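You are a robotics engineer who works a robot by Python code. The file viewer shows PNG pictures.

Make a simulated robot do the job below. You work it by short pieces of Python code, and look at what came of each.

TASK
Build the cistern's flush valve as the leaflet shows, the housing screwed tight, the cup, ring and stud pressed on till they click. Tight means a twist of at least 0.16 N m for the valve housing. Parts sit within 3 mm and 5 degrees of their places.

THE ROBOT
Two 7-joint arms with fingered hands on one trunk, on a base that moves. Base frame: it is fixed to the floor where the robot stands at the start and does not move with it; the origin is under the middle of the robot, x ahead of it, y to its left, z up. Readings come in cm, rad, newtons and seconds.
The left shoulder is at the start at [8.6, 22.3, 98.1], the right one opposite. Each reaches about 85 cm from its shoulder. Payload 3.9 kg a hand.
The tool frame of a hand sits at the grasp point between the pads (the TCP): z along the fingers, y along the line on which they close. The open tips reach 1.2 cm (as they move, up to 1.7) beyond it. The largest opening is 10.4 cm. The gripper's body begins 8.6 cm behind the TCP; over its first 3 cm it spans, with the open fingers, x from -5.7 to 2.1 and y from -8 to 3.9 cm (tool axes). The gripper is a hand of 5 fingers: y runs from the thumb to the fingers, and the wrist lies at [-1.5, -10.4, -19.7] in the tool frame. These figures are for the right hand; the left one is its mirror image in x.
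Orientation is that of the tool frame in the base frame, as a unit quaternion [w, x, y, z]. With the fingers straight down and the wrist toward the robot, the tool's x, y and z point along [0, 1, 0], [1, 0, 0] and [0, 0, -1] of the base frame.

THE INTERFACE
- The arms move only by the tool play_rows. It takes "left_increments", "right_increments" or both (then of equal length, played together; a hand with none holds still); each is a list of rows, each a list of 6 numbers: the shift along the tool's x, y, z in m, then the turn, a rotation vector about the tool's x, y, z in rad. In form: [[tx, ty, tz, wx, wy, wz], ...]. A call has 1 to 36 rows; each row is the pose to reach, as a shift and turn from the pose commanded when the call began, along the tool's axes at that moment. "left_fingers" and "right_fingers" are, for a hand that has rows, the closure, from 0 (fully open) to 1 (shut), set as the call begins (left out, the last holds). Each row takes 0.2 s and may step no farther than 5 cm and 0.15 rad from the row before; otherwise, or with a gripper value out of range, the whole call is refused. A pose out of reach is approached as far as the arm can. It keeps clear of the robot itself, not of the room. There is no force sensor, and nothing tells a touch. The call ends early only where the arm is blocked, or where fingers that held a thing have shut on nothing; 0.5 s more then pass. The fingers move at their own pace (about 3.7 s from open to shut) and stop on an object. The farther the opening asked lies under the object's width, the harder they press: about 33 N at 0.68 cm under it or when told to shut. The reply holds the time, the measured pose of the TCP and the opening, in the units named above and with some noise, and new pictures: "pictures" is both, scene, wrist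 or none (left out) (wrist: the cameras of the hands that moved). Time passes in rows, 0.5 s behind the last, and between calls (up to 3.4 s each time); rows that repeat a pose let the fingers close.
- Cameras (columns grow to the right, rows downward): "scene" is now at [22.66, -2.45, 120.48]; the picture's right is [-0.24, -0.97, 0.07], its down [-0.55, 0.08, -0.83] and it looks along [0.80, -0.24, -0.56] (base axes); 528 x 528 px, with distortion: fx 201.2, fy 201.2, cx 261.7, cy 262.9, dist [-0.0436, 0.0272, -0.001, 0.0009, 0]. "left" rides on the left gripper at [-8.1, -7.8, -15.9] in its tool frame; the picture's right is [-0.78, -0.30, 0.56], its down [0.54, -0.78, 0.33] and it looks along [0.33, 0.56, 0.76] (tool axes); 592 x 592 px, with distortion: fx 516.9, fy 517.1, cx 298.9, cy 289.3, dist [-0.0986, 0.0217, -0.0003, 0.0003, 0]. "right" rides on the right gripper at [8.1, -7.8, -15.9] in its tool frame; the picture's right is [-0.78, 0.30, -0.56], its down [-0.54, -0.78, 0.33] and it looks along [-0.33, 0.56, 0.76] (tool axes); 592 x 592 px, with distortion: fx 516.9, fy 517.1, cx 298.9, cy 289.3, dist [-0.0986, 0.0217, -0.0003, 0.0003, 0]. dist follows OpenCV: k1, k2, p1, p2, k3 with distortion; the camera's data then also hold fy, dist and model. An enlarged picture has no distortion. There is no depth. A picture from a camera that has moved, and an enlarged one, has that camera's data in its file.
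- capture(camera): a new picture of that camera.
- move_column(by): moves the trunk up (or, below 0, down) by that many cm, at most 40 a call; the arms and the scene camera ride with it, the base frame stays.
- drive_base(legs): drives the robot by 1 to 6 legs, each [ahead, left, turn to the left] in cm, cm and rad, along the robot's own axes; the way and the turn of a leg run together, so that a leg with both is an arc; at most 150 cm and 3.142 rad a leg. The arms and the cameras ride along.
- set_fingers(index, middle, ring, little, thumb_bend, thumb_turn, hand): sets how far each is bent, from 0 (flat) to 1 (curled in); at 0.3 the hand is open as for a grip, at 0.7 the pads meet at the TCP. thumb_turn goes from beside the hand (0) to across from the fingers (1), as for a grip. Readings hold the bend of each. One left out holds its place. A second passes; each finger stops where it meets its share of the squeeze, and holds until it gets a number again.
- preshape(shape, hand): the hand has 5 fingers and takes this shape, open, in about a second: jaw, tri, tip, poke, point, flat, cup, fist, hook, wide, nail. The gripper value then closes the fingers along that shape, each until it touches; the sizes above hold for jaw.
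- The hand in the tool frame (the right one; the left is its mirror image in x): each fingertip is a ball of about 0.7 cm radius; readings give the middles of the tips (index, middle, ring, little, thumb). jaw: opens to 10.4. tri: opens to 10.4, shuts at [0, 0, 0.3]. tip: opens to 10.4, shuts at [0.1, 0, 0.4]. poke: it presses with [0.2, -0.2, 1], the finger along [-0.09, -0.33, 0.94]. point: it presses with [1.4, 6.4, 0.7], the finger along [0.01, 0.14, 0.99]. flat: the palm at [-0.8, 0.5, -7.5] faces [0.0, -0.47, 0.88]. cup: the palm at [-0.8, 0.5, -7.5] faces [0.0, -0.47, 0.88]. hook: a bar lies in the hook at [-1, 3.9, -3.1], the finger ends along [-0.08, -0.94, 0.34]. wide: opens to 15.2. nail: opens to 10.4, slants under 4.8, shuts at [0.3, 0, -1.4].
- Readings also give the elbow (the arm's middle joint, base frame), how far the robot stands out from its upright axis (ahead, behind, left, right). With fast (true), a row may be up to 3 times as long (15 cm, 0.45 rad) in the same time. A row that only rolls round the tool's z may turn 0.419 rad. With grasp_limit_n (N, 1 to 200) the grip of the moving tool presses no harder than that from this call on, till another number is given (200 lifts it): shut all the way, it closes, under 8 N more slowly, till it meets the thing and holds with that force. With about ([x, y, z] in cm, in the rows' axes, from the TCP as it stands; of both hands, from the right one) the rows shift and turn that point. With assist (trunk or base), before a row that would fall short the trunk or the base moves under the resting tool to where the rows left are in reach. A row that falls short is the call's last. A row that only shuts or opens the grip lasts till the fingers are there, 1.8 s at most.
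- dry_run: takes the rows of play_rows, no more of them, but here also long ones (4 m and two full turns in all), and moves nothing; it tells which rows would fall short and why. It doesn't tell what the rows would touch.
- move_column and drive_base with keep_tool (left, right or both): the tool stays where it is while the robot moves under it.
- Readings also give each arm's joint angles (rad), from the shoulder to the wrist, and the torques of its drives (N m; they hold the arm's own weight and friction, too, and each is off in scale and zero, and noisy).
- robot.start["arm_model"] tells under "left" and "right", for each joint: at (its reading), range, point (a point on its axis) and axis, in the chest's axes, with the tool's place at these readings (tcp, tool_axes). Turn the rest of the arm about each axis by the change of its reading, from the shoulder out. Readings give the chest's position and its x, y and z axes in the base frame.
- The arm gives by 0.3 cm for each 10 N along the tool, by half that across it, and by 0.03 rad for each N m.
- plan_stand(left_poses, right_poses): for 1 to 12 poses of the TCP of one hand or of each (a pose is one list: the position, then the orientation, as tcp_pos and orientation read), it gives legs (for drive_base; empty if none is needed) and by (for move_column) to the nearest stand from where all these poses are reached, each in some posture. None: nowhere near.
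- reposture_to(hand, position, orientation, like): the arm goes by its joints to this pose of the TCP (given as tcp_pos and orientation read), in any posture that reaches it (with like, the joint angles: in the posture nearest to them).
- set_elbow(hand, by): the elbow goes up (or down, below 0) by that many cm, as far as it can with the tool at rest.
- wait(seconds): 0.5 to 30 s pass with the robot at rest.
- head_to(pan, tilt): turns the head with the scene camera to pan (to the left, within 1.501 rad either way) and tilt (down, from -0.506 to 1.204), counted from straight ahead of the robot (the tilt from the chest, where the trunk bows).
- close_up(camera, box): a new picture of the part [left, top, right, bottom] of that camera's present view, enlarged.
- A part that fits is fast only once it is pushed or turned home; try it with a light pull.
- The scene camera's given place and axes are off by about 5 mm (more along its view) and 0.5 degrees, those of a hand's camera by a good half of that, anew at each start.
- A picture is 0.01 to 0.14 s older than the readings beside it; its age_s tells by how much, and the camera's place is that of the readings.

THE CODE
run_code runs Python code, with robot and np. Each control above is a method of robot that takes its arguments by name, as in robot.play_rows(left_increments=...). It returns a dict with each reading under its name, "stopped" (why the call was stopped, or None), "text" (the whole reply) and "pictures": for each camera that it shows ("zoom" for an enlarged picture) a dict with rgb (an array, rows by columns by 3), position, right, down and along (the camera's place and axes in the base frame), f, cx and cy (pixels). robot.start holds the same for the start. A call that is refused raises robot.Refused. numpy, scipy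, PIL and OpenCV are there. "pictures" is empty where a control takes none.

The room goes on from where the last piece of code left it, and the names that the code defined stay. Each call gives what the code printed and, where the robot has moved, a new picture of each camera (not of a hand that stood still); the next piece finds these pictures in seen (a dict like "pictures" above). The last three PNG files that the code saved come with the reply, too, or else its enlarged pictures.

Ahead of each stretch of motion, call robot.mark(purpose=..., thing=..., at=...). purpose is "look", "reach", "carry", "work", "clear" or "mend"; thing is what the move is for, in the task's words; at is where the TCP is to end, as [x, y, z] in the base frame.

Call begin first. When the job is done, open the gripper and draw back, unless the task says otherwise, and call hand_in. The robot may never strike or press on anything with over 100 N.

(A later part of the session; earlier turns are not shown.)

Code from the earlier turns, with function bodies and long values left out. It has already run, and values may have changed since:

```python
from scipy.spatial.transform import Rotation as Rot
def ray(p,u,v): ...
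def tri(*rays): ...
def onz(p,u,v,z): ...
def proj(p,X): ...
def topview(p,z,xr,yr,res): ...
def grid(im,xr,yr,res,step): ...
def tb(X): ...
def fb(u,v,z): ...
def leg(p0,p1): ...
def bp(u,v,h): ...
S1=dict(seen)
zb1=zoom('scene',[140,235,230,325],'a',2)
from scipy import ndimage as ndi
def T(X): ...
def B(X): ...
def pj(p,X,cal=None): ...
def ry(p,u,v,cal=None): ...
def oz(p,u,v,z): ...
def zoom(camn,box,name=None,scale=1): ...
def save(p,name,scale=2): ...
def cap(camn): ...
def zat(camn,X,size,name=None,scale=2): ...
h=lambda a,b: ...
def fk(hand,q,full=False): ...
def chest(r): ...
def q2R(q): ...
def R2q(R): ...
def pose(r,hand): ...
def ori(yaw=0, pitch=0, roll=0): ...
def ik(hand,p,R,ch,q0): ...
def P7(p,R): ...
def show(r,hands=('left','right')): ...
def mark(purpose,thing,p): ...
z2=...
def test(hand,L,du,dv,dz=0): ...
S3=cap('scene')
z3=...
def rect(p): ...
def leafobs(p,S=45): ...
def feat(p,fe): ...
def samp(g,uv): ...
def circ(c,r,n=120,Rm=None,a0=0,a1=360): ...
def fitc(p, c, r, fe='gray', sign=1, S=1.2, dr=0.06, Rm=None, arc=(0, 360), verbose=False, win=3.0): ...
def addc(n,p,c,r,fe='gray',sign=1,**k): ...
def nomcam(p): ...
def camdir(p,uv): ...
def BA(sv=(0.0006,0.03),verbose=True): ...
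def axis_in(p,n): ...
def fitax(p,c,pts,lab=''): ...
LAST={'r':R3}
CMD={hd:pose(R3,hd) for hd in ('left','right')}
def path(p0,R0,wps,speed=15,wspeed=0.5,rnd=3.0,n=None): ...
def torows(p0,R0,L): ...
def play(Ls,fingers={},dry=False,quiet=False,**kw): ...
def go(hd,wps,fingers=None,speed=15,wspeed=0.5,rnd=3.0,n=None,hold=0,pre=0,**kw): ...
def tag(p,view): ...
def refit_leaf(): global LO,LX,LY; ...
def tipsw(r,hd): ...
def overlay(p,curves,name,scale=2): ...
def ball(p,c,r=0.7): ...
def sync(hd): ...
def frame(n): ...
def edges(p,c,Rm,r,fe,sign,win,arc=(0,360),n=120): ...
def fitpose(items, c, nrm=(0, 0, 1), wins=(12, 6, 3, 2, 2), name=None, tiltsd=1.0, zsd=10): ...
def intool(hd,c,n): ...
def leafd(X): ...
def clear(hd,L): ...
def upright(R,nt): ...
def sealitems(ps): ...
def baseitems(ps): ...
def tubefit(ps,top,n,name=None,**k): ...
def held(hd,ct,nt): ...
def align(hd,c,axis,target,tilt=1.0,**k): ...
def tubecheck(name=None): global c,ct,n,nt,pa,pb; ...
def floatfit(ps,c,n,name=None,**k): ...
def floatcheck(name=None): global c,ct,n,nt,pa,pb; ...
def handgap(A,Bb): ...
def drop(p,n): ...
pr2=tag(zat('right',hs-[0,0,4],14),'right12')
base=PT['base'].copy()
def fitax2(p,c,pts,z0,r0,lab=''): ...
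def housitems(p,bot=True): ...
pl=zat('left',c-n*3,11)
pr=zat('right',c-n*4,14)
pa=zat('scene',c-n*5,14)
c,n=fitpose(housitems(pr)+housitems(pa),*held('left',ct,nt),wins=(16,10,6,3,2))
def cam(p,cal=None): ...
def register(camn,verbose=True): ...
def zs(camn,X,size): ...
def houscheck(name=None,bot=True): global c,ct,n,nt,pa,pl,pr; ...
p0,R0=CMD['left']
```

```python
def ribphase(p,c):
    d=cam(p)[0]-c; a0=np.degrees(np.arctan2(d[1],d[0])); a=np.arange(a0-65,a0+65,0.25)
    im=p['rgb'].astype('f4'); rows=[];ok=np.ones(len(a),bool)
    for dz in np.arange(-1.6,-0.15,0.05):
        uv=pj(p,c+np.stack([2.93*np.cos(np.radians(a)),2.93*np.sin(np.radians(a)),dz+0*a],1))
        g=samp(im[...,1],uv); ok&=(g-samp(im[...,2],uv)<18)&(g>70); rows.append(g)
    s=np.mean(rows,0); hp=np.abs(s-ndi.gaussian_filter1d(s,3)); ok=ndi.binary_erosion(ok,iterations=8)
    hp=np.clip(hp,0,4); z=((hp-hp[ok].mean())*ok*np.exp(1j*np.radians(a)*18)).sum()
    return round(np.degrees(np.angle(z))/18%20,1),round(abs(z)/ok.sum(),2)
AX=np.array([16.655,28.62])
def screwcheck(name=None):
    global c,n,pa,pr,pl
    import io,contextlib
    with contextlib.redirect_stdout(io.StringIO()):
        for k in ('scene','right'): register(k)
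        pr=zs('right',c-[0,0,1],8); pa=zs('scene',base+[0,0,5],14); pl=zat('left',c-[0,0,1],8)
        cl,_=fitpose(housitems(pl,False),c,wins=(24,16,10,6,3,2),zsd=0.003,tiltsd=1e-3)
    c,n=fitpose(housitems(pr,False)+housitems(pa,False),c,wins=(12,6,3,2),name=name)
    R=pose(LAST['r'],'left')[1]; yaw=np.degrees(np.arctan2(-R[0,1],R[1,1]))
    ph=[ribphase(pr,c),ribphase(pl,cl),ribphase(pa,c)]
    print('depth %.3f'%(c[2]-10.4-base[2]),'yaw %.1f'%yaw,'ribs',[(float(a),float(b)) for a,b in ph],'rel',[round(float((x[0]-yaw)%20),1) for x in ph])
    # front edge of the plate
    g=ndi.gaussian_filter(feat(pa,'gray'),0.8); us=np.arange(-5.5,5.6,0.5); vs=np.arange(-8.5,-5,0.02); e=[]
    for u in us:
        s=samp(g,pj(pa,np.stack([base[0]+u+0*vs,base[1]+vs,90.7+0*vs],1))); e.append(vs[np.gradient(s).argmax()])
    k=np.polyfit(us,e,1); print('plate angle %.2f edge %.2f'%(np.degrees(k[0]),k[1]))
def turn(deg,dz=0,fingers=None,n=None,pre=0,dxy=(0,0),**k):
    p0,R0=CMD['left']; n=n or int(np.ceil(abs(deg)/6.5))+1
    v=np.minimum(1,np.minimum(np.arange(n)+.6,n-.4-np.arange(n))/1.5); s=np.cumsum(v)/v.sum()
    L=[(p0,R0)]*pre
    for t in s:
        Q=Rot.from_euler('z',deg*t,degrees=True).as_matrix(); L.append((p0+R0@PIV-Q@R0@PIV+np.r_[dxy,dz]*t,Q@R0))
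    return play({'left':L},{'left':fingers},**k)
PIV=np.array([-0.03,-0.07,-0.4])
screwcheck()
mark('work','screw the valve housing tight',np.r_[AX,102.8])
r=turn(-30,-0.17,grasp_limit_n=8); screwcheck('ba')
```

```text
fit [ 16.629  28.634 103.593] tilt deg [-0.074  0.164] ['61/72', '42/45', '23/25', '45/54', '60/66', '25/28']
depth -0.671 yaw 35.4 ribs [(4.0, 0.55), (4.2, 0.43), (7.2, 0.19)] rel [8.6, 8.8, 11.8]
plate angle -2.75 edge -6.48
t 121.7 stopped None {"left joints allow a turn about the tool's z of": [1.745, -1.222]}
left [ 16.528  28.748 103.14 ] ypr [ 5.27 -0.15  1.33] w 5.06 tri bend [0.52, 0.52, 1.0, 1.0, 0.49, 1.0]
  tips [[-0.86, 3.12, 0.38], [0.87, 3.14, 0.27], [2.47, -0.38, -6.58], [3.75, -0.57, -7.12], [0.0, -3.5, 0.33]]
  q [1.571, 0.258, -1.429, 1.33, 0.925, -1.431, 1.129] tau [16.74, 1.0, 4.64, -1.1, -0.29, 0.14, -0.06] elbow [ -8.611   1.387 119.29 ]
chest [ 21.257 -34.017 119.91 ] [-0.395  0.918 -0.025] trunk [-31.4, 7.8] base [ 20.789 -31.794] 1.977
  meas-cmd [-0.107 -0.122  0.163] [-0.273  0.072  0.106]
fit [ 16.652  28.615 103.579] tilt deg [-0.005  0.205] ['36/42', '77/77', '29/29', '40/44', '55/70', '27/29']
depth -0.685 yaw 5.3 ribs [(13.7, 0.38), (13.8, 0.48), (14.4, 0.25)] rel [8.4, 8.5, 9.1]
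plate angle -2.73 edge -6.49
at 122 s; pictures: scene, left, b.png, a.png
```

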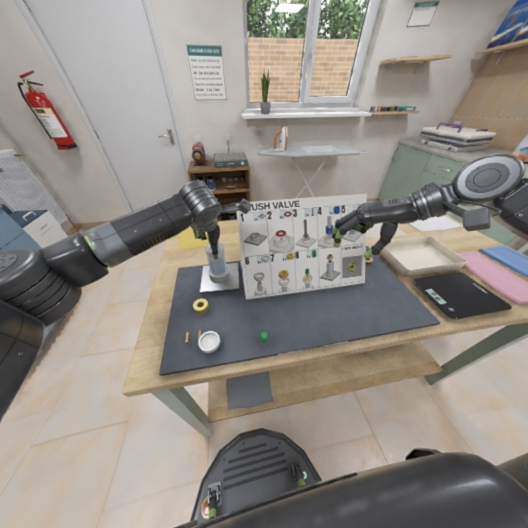

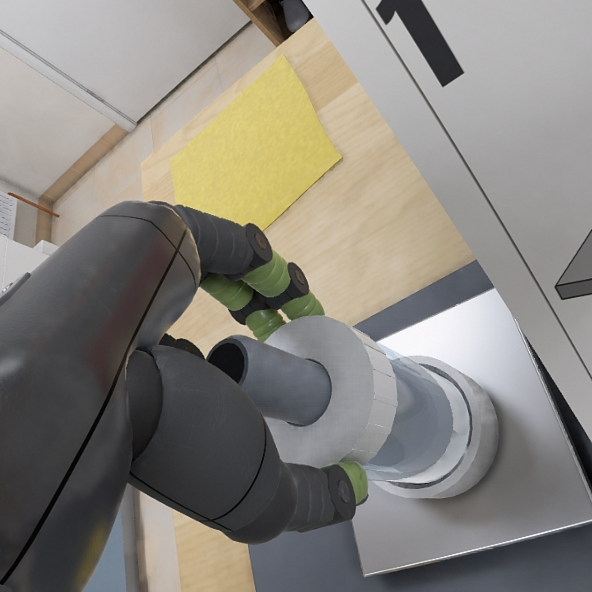

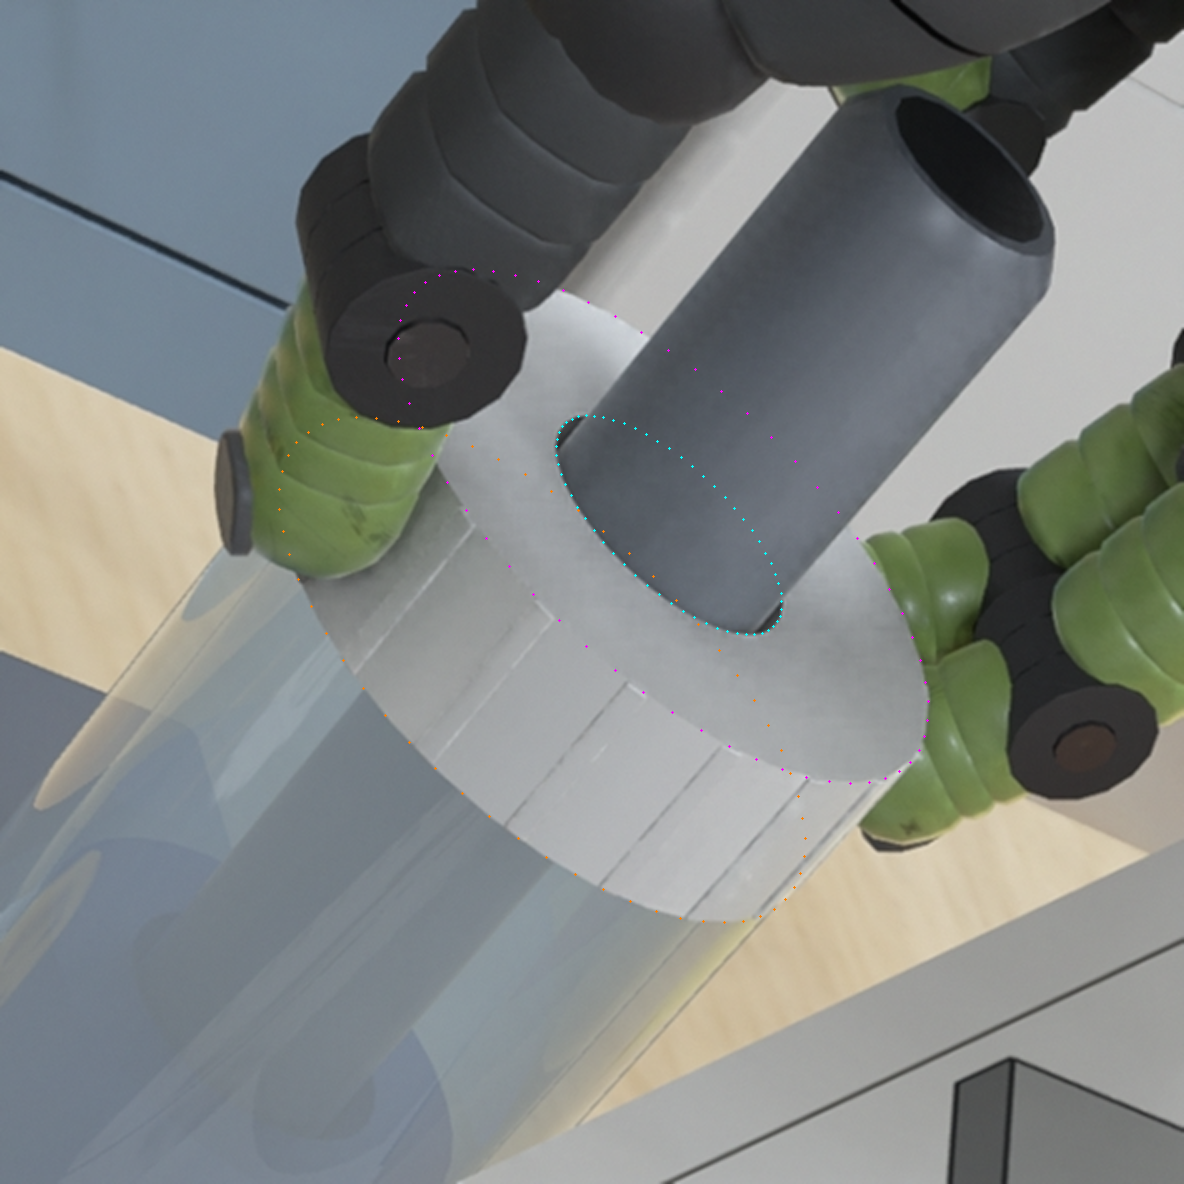

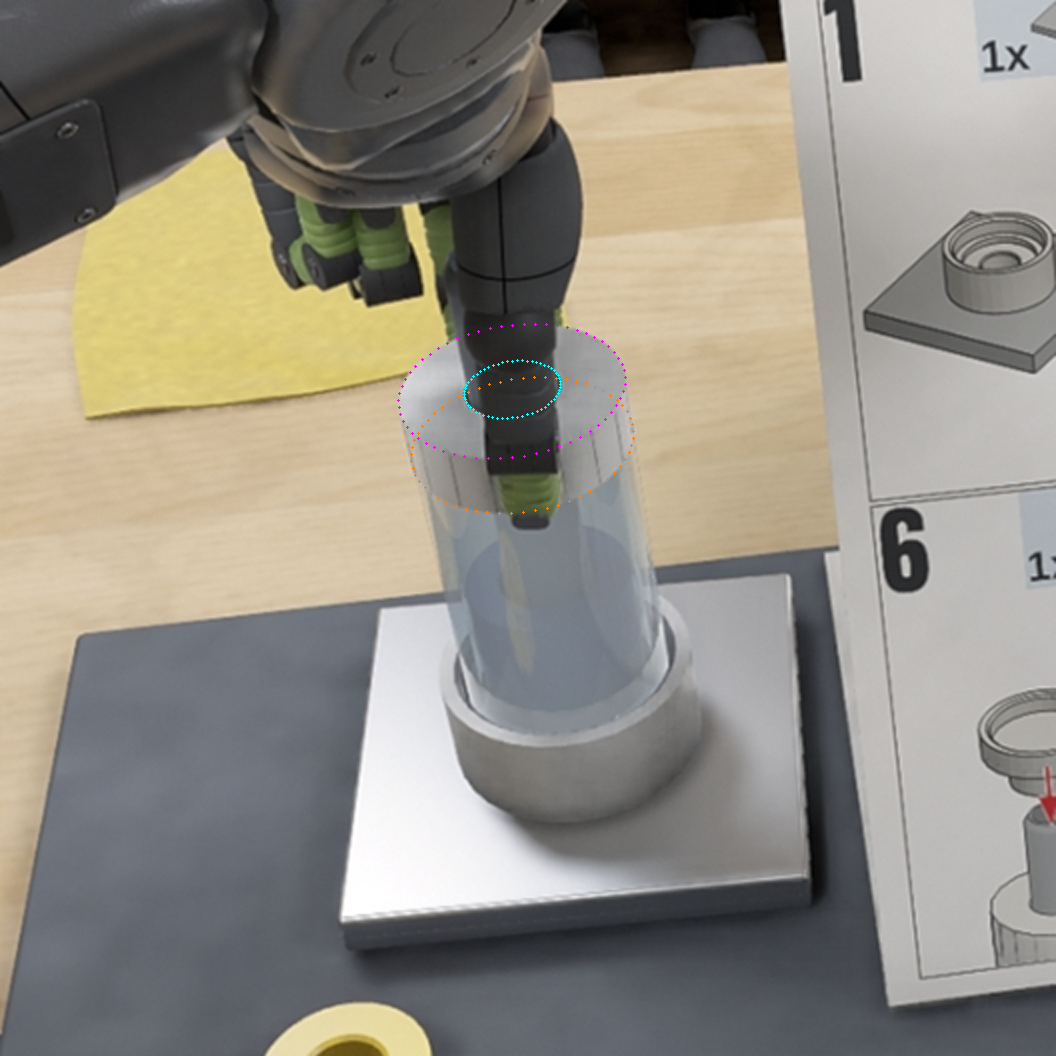

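```python
Lp=cap('left'); p,R=pose(r,'left')
for q in ((259,243),(296,280)):
    o,d=ry(Lp,*q); o=R.T@(o-p); d=R.T@d; print([o+d*(x-o[0])/d[0] for x in (-1.9,-1.6,-1.3)])
print('leaflet corners',tri(ry(z3[0],*h(845,707)),ry(z2[0],*h(799,723)),ry(pr2,*h(941,503)))[0] if 0 else tri(ry(z3[0],*h(845,707)),ry(zb1,*h(953,834))))
print(tri(ry(S3,236,203),ry(S1['scene'],221,163),ry(cap('right'),431,102)))
SPH=[((0.8,5.3,-3.6),1.1),((-1,5.5,-3.6),1.1),((-4.2,3,-4.5),1.2),((0,4.5,0),1),((0.5,3,-8),2.2),((-4,2.5,-8.5),2),((-3.6,-1.5,-11),2.4),((0,-4,-6),2.4),((0,-4,0),1.1),((-1.5,-5.5,-14),4.2),((-1.5,-10.4,-19.7),6.3),((8.5,-8.5,-17),2.3)]
for y in (55,45,35,-60,-75,-90,-105): print(y,end=' '); clear('left',[(np.r_[AX,102.8],ori(y))])
p0,R0=CMD['left']
for e in (-85,-100,-110,50): play({'left':[(p0,ori(y)) for y in np.linspace(5,e,16)[1:]]},dry=True)
```

```text
[array([-1.9  ,  4.321, -3.427]), array([-1.6  ,  4.888, -2.829]), array([-1.3  ,  5.455, -2.231])]
[array([-1.9  ,  3.479, -1.517]), array([-1.6  ,  4.006, -0.829]), array([-1.3  ,  4.532, -0.14 ])]
leaflet corners (array([24.669, 17.827, 89.625]), [np.float64(0.03734426398611061), np.float64(0.03734426398610223)])
(array([ 24.619,  32.884, 115.714]), [np.float64(0.048507219777415206), np.float64(0.0616491475270113), np.float64(0.04203388641673111)])
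55 leaflet clearance (cm,row,sphere) (np.float64(2.1), 0, 11)
45 leaflet clearance (cm,row,sphere) (np.float64(3.2), 0, 7)
35 leaflet clearance (cm,row,sphere) (np.float64(3.9), 0, 7)
-60 leaflet clearance (cm,row,sphere) (np.float64(2.8), 0, 4)
-75 leaflet clearance (cm,row,sphere) (np.float64(1.9), 0, 0)
-90 leaflet clearance (cm,row,sphere) (np.float64(1.5), 0, 0)
-105 leaflet clearance (cm,row,sphere) (np.float64(1.3), 0, 1)
15 every row is in reach
left fingertips at the last pose, as now bent (base frame): [[77.3, 2.2, 102.6], [76.5, 3.8, 102.7], [72.6, 3.7, 109.6], [71.9, 4.7, 110.1], [71.0, 0.0, 102.7]]
15 every row is in reach
left fingertips at the last pose, as now bent (base frame): [[77.4, 1.4, 102.6], [77.0, 3.1, 102.7], [73.2, 4.0, 109.6], [72.8, 5.1, 110.1], [70.7, 0.9, 102.7]]
15 left hand would fall short: row 15 (row 15: joint 4 at its end (1 is at the shoulder); short by 0.2 cm and 0.157 rad; the last pose is in reach with the trunk moved by -20.0 cm; with assist the robot looks for a place from which the rows are in reach)
left fingertips at the last pose, as now bent (base frame): [[77.3, 0.8, 102.6], [77.2, 2.6, 102.7], [73.6, 4.1, 109.6], [73.4, 5.3, 110.1], [70.6, 1.5, 102.7]]
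15 every row is in reach
left fingertips at the last pose, as now bent (base frame): [[71.5, 3.4, 102.6], [70.9, 1.7, 102.7], [73.7, -0.9, 109.6], [73.5, -2.1, 110.1], [77.5, 0.5, 102.7]]
at 122 s; pictures: scene
```

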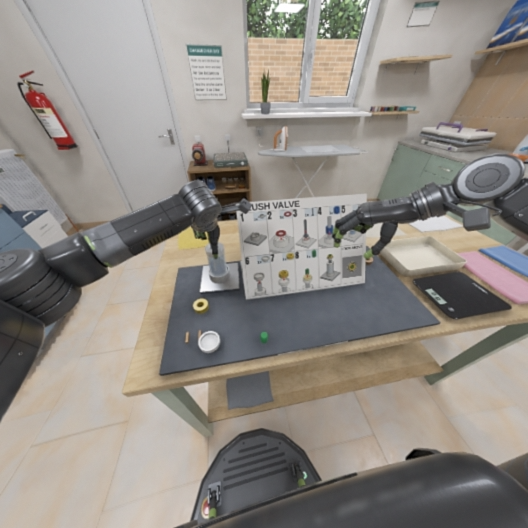

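```python
def recenter():
    # take the lateral part of the commanded pose from the readings (averaged), keep the commanded height
    p,R=pose(LAST['r'],'left'); p0,R0=CMD['left']; CMD['left']=(np.r_[p0[:2]+0.7*(p-p0)[:2],p0[2]],R0)
recenter()
r=turn(-88,-0.08); screwcheck('ba')
```

```text
t 125.0 stopped None {"left joints allow a turn about the tool's z of": [0.175, -2.793]}
left [ 16.608  28.759 103.   ] ypr [-82.88   0.09   0.98] w 5.11 tri bend [0.51, 0.52, 1.0, 1.0, 0.5, 0.99]
  tips [[-0.86, 3.12, 0.38], [0.87, 3.14, 0.27], [2.47, -0.38, -6.58], [3.75, -0.57, -7.12], [-0.05, -3.52, 0.32]]
  q [1.491, 0.197, -1.152, 0.789, 1.723, -1.372, -0.946] tau [18.6, 0.79, 2.83, 0.67, 0.33, 0.26, -0.11] elbow [ -6.969   1.56  117.55 ]
chest [ 21.231 -33.92  119.99 ] [-0.396  0.918 -0.024] trunk [-31.4, 7.8] base [ 20.789 -31.794] 1.977
  meas-cmd [-0.063 -0.006  0.103] [-0.256 -0.003 -0.051]
fit [ 16.647  28.619 103.505] tilt deg [-0.101  0.129] ['44/51', '76/77', '27/30', '67/74', '78/80', '31/31']
depth -0.760 yaw -82.9 ribs [(9.7, 0.35), (6.6, 0.33), (9.9, 0.1)] rel [12.6, 9.5, 12.8]
plate angle -2.62 edge -6.50
at 125 s; pictures: scene, left, b.png, a.png
```

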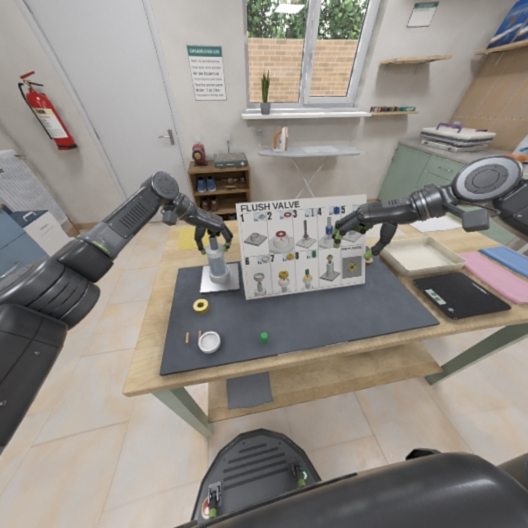

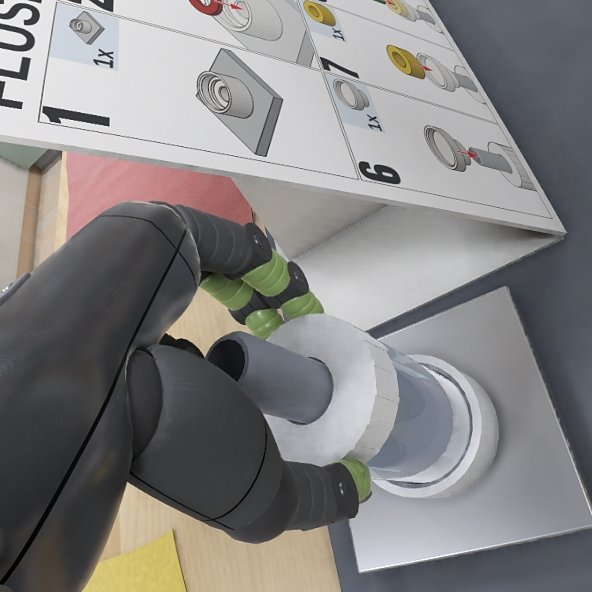

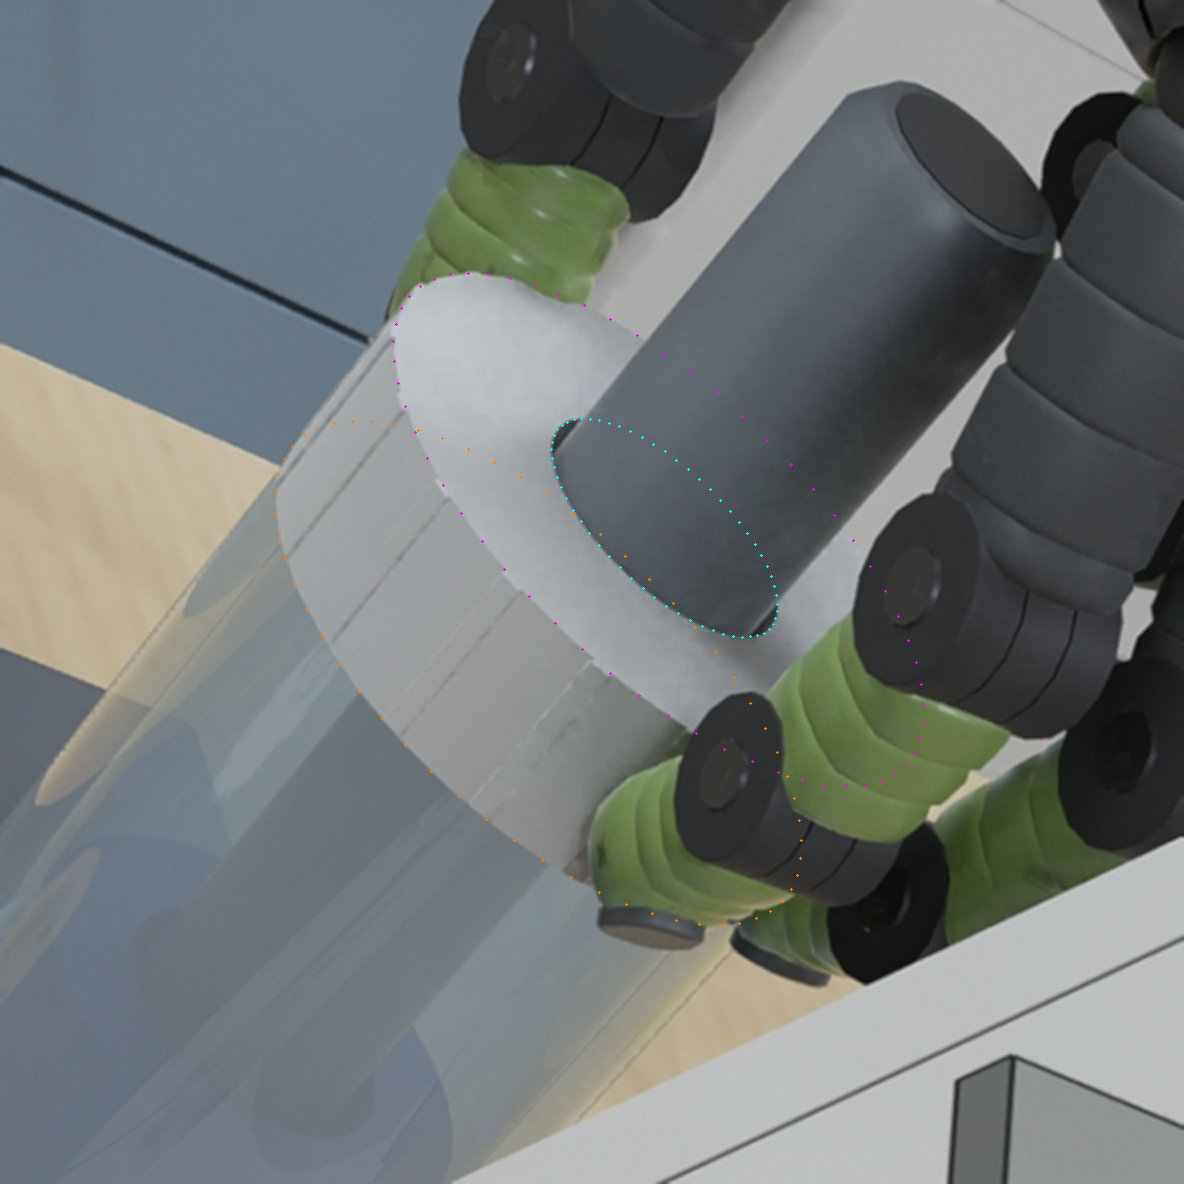

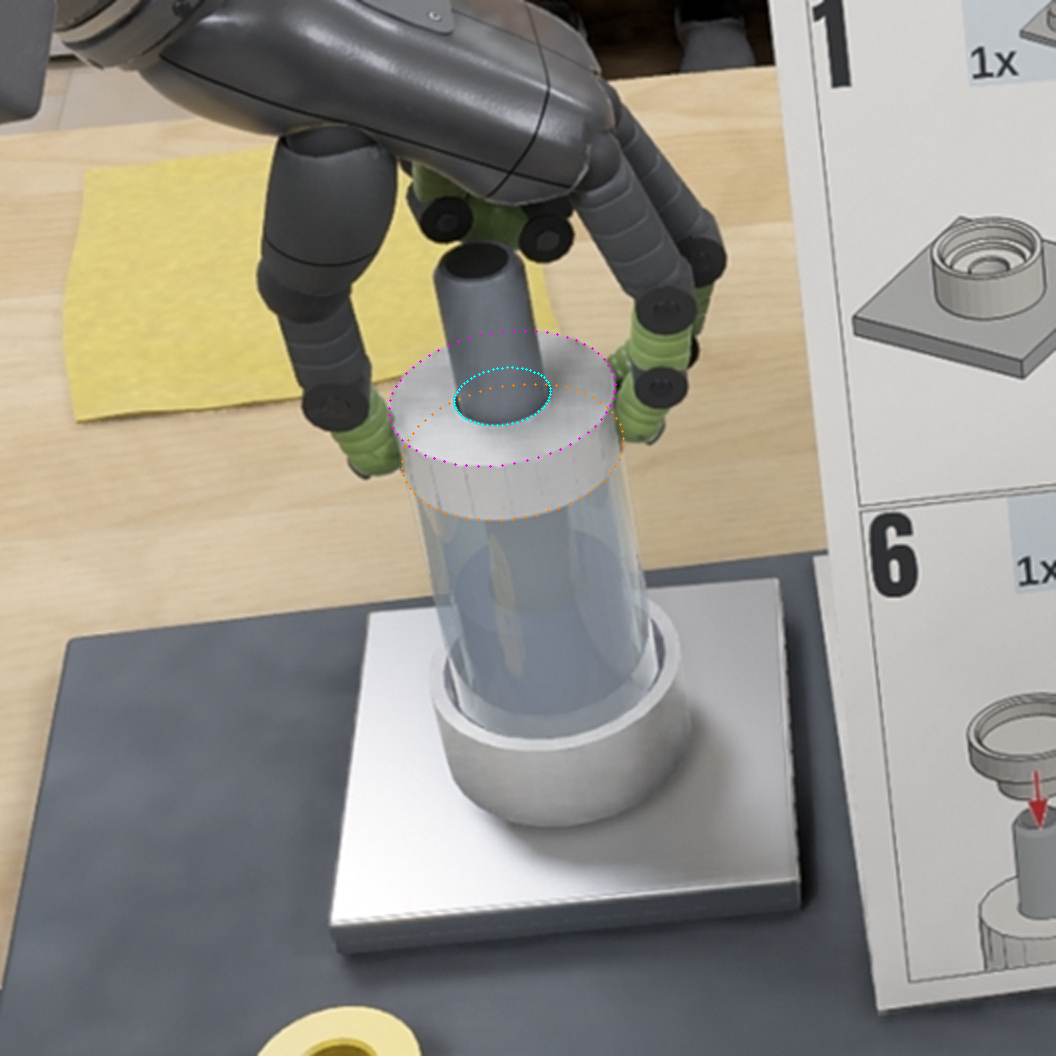

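```python
def regrip(back,F=10):
    r=turn(back,0,fingers=0.33,pre=3,n=int(np.ceil(back/7.8))+1,quiet=True)
    p,R=pose(r,'left'); print('open at',p,'w',r['left_width'],'stopped',r['stopped'],'tau',r['left_joint torques'])
    sync('left'); p0,R0=CMD['left']; d=np.r_[AX,c[2]-0.55]-(p0+R0@np.r_[PIV[:2],0]); print('corr',d)
    r=play({'left':[(p0+0.7*d,R0)]*3},{'left':1.0},grasp_limit_n=F,quiet=True)
    print('shut w',r['left_width'],pose(r,'left')[0],'tau',r['left_joint torques']); return r
r=regrip(128); screwcheck()
r=turn(-128,-0.13); screwcheck('ba')
```

```text
open at [ 16.511  28.679 103.04 ] w 6.98 stopped None tau [18.97, 0.86, 4.4, -0.72, -0.85, -0.27, 0.07]
corr [ 0.073 -0.031 -0.085]
shut w 5.05 [ 16.621  28.711 102.9  ] tau [19.25, 0.65, 4.44, -0.31, -0.69, -0.19, -0.05]
fit [ 16.65   28.622 103.506] tilt deg [-0.133  0.174] ['67/77', '28/32', '20/23', '47/53', '78/79', '26/26']
depth -0.758 yaw 44.9 ribs [(6.9, 0.5), (6.2, 0.45), (9.3, 0.14)] rel [2.0, 1.3, 4.4]
plate angle -2.69 edge -6.49
t 136.6 stopped None {"left joints allow a turn about the tool's z of": [0.175, -2.793]}
left [ 16.92   28.731 102.76 ] ypr [-82.88  -0.01   0.92] w 4.98 tri bend [0.52, 0.52, 1.0, 1.0, 0.51, 1.0]
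  tips [[-0.9, 3.0, 0.44], [0.84, 3.1, 0.36], [2.53, -0.4, -6.45], [3.69, -0.61, -7.01], [-0.04, -3.63, 0.25]]
  q [1.497, 0.197, -1.175, 0.787, 1.742, -1.363, -0.944] tau [19.9, 0.3, 3.98, 0.7, 0.34, 0.75, -0.16] elbow [ -7.012   1.264 117.29 ]
chest [ 21.129 -34.149 119.92 ] [-0.395  0.918 -0.025] trunk [-31.4, 7.8] base [ 20.789 -31.794] 1.977
  meas-cmd [ 0.217  0.051 -0.091] [-0.058 -0.03  -0.081]
fit [ 16.661  28.617 103.402] tilt deg [-0.14  0.23] ['47/52', '76/78', '26/26', '67/71', '78/79', '30/30']
depth -0.862 yaw -82.9 ribs [(2.6, 0.36), (0.0, 0.39), (2.8, 0.1)] rel [5.5, 2.9, 5.7]
plate angle -2.55 edge -6.49
at 137 s; pictures: scene, left, b.png, a.png
```

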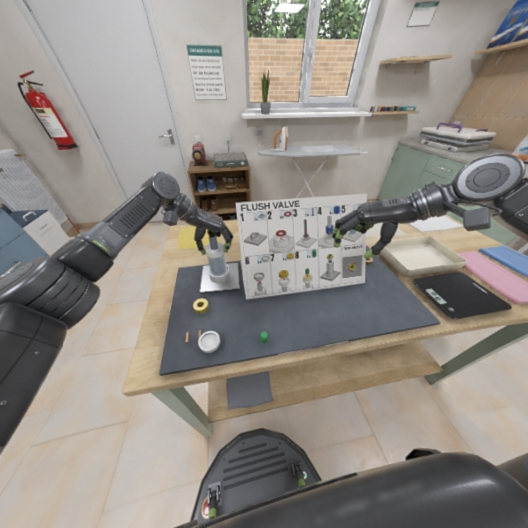

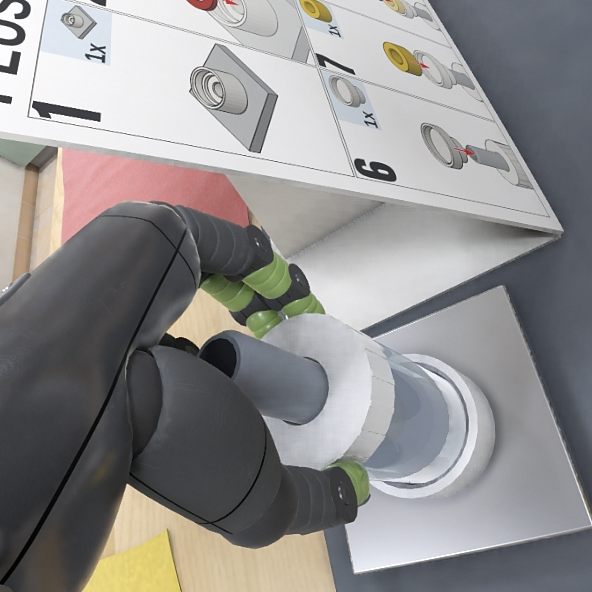

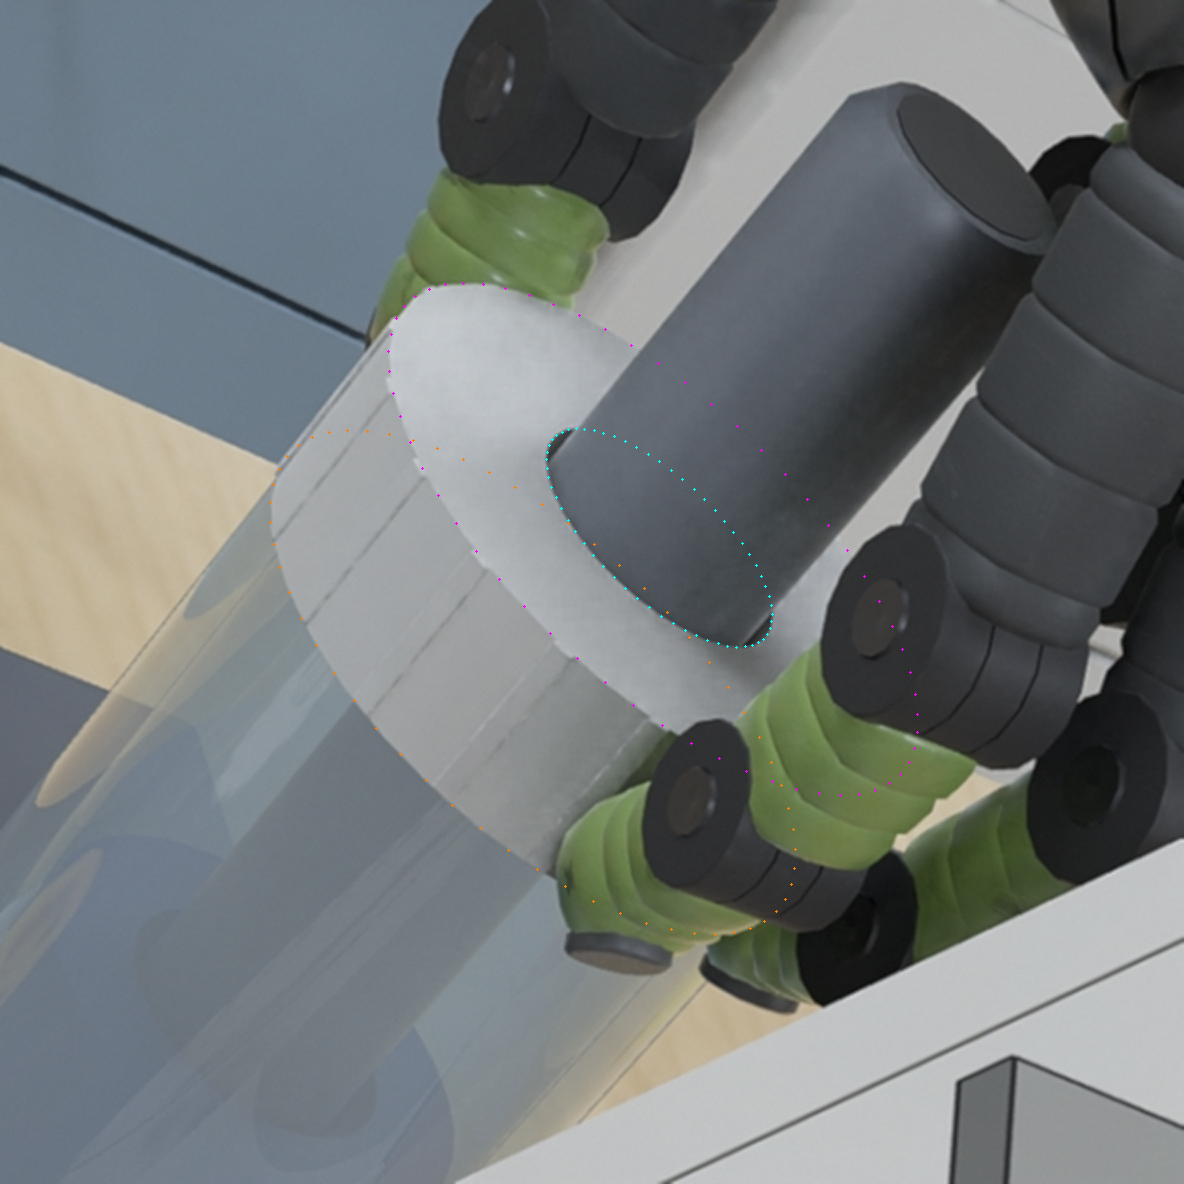

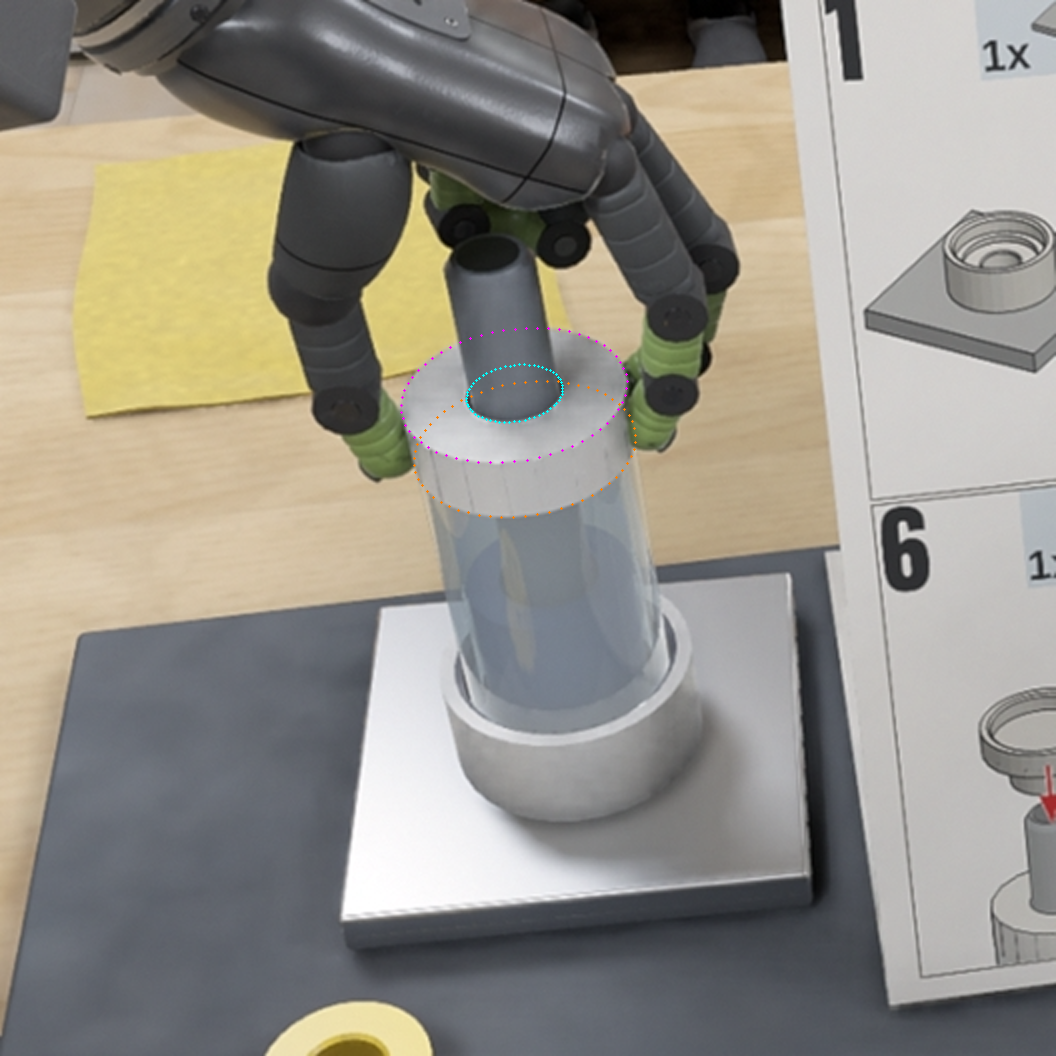

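```python
r=regrip(128); screwcheck()
r=turn(-128,-0.12); screwcheck('b')
```

```text
open at [ 16.545  28.655 102.65 ] w 6.94 stopped None tau [18.72, 0.73, 4.47, -0.89, -0.73, -0.24, 0.07]
corr [ 0.039 -0.007  0.203]
shut w 5.39 [ 16.621  28.711 102.77 ] tau [18.83, 0.57, 4.27, -0.41, -0.43, -0.18, -0.03]
fit [ 16.654  28.623 103.402] tilt deg [-0.12   0.179] ['66/73', '29/30', '22/25', '54/62', '80/82', '27/27']
depth -0.863 yaw 45.0 ribs [(19.9, 0.52), (19.5, 0.39), (2.4, 0.15)] rel [14.9, 14.5, 17.4]
plate angle -2.68 edge -6.49
t 147.7 stopped None {"left joints allow a turn about the tool's z of": [0.175, -2.793]}
left [ 16.682  28.729 102.66 ] ypr [-83.14   0.07   1.24] w 4.98 tri bend [0.51, 0.51, 1.0, 1.0, 0.52, 1.0]
  tips [[-0.89, 3.07, 0.4], [0.85, 3.05, 0.36], [2.5, -0.37, -6.49], [3.77, -0.53, -6.94], [-0.13, -3.57, 0.33]]
  q [1.496, 0.206, -1.19, 0.798, 1.752, -1.347, -0.949] tau [21.96, -0.26, 5.91, 0.81, 0.6, 1.62, -0.15] elbow [ -6.923   1.541 117.64 ]
chest [ 21.22 -34.11 120.03] [-0.396  0.918 -0.023] trunk [-31.4, 7.8] base [ 20.789 -31.794] 1.977
  meas-cmd [-0.031  0.053 -0.012] [-0.045 -0.173 -0.243]
fit [ 16.658  28.633 103.29 ] tilt deg [-0.136  0.22 ] ['44/51', '76/76', '25/26', '71/79', '77/80', '31/31']
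depth -0.974 yaw -83.1 ribs [(15.1, 0.37), (12.6, 0.39), (15.0, 0.07)] rel [18.2, 15.7, 18.1]
plate angle -2.45 edge -6.50
at 148 s; pictures: scene, b.png
```

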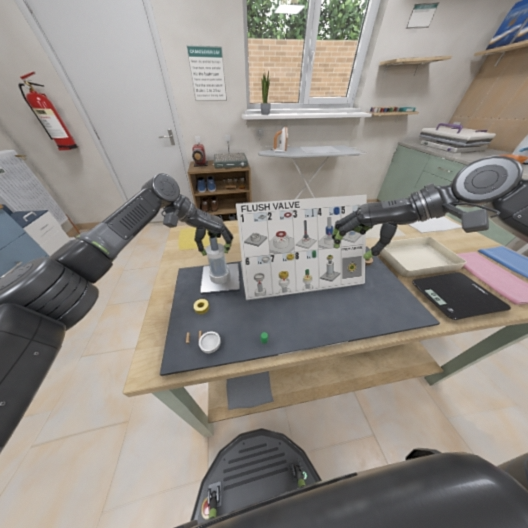

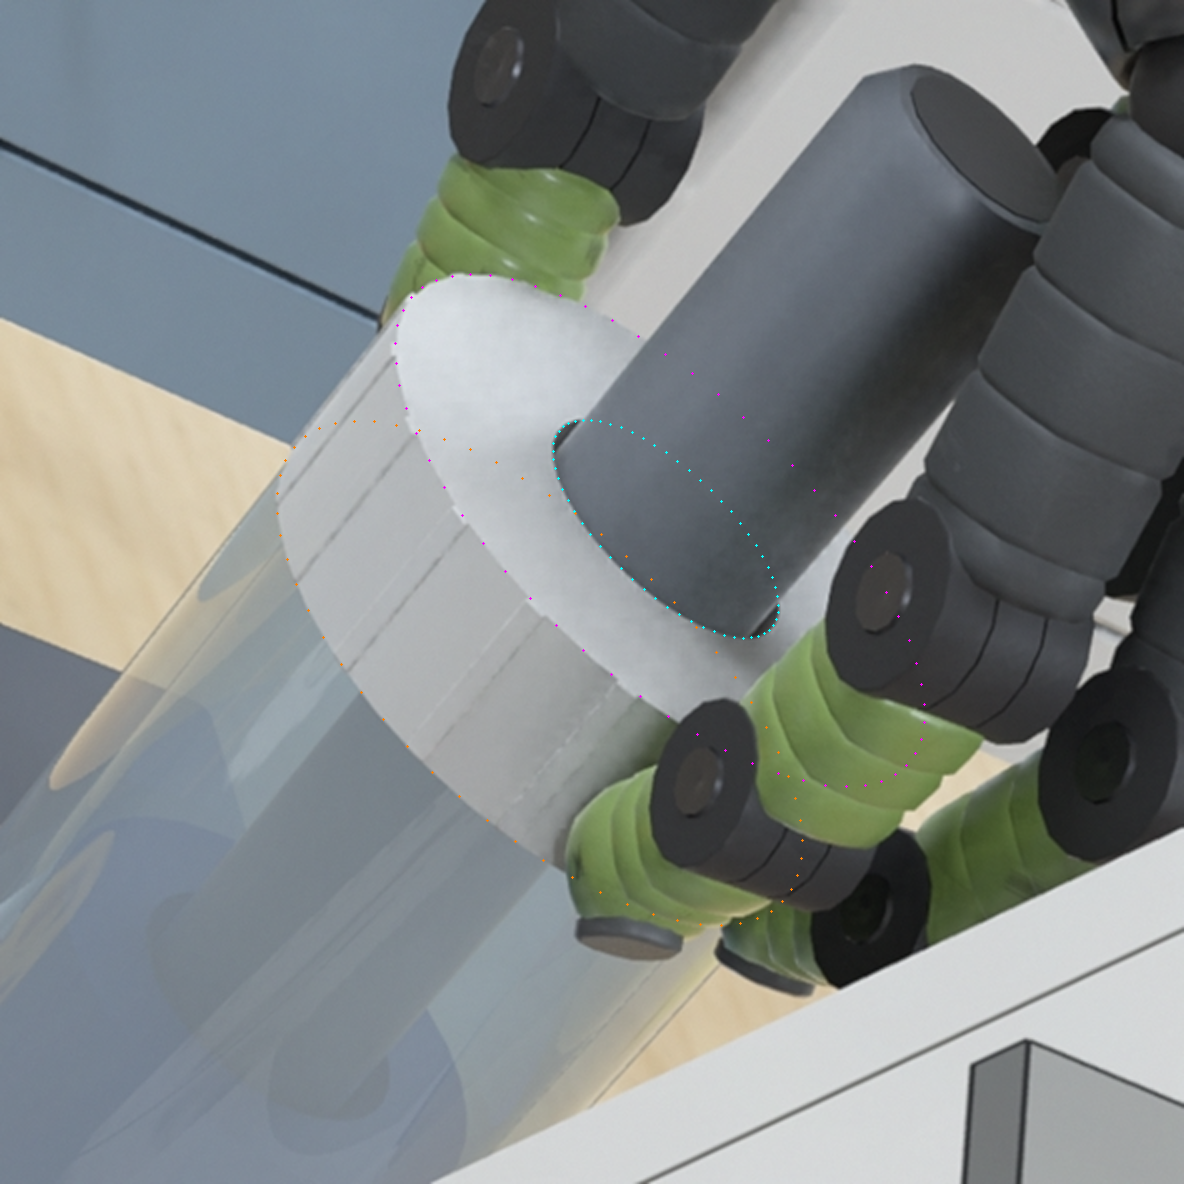

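```python
r=regrip(128); screwcheck()
r=turn(-70,-0.12,pre=1); screwcheck('b')
```

```text
open at [ 16.645  28.744 102.78 ] w 7.07 stopped None tau [18.09, 0.66, 4.33, -1.3, -0.77, -0.29, 0.02]
corr [-0.061 -0.096 -0.039]
shut w 4.97 [ 16.641  28.789 102.74 ] tau [18.83, 1.06, 4.15, -0.73, -0.7, -0.14, 0.0]
fit [ 16.648  28.63  103.291] tilt deg [-0.105  0.194] ['67/77', '29/33', '17/20', '50/62', '77/81', '26/27']
depth -0.973 yaw 44.9 ribs [(11.8, 0.42), (11.5, 0.41), (14.6, 0.15)] rel [6.9, 6.6, 9.7]
plate angle -2.55 edge -6.49
t 158.3 stopped None {"left joints allow a turn about the tool's z of": [1.222, -1.745]}
left [ 16.664  28.737 102.56 ] ypr [-25.01   0.07   1.49] w 5.0 tri bend [0.51, 0.51, 1.0, 1.0, 0.51, 1.0]
  tips [[-0.94, 3.24, 0.39], [0.82, 3.21, 0.41], [2.46, -0.37, -6.56], [3.73, -0.58, -6.98], [0.01, -3.39, 0.36]]
  q [1.585, 0.372, -1.478, 1.347, 1.185, -1.107, 0.574] tau [16.64, 1.67, 4.9, -0.8, -0.29, 0.34, -0.03] elbow [-12.328   0.332 119.88 ]
chest [ 21.282 -34.037 120.12 ] [-0.395  0.918 -0.024] trunk [-31.4, 7.8] base [ 20.789 -31.794] 1.977
  meas-cmd [-0.01   0.001 -0.073] [ 0.139  0.038 -0.112]
fit [ 16.662  28.615 103.24 ] tilt deg [-0.111  0.094] ['61/66', '77/77', '30/32', '50/55', '63/66', '23/24']
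depth -1.025 yaw -25.0 ribs [(2.6, 0.37), (2.2, 0.45), (1.8, 0.15)] rel [7.6, 7.2, 6.8]
plate angle -2.69 edge -6.48
at 158 s; pictures: scene, left, b.png
```

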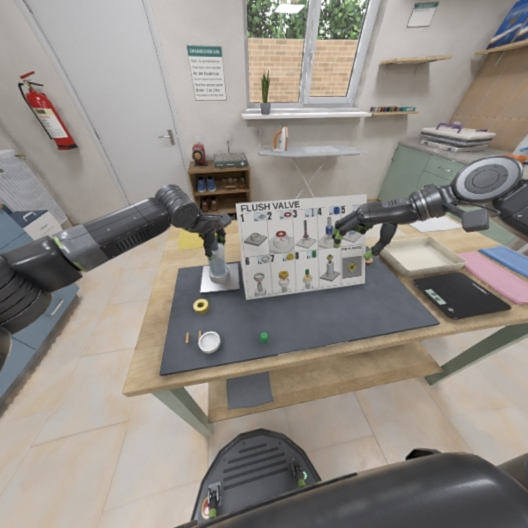

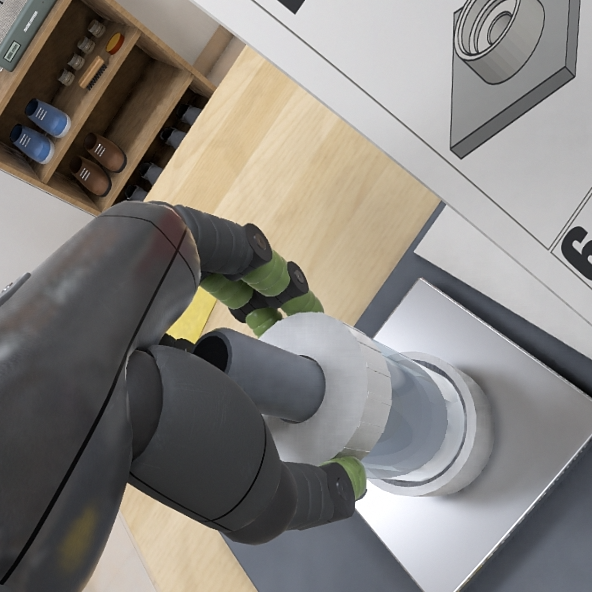

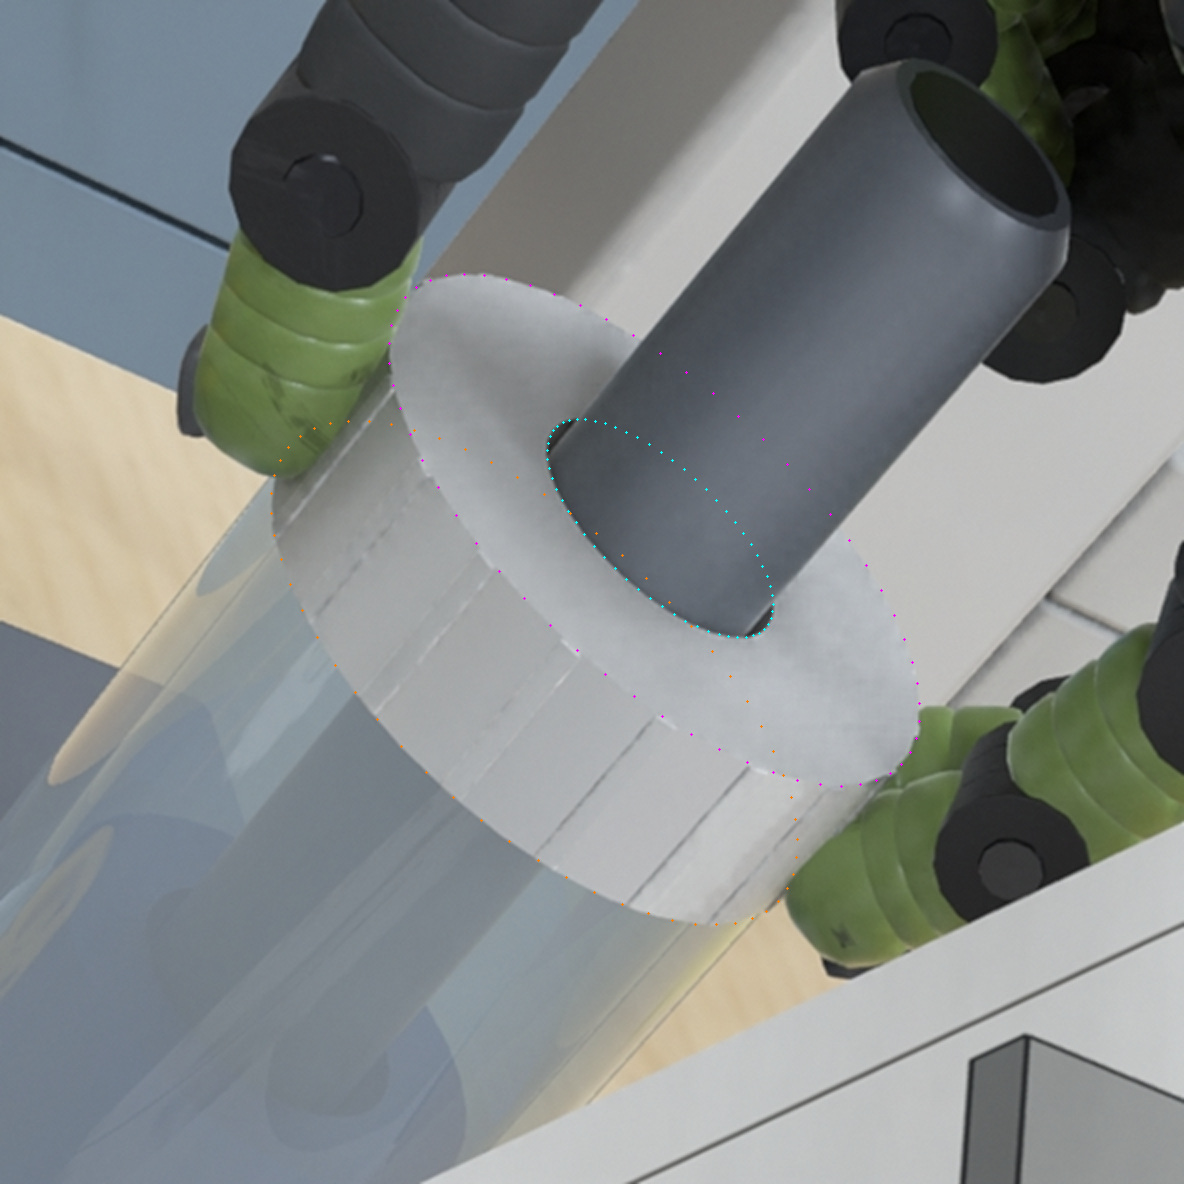

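```python
r=turn(-30,-0.03); screwcheck('b')
```

```text
t 159.9 stopped None {"left joints allow a turn about the tool's z of": [0.698, -2.269]}
left [ 16.701  28.614 102.58 ] ypr [-54.79   0.02   1.56] w 5.0 tri bend [0.51, 0.51, 1.0, 1.0, 0.51, 1.0]
  tips [[-0.94, 3.24, 0.39], [0.94, 3.16, 0.41], [2.46, -0.37, -6.56], [3.73, -0.58, -6.98], [-0.03, -3.42, 0.31]]
  q [1.518, 0.358, -1.346, 1.166, 1.532, -1.084, -0.22] tau [17.81, -0.04, 5.26, -0.57, -0.13, 1.1, -0.15] elbow [-12.087   0.236 118.14 ]
chest [ 21.263 -34.084 120.12 ] [-0.395  0.918 -0.024] trunk [-31.4, 7.8] base [ 20.789 -31.794] 1.977
  meas-cmd [-0.013 -0.114 -0.023] [0.161 0.048 0.104]
fit [ 16.661  28.625 103.216] tilt deg [-0.082  0.078] ['60/70', '76/79', '31/31', '70/76', '79/81', '30/30']
depth -1.049 yaw -54.8 ribs [(13.9, 0.33), (13.2, 0.38), (13.3, 0.1)] rel [8.7, 8.0, 8.1]
plate angle -2.59 edge -6.49
at 160 s; pictures: scene, left, b.png
```

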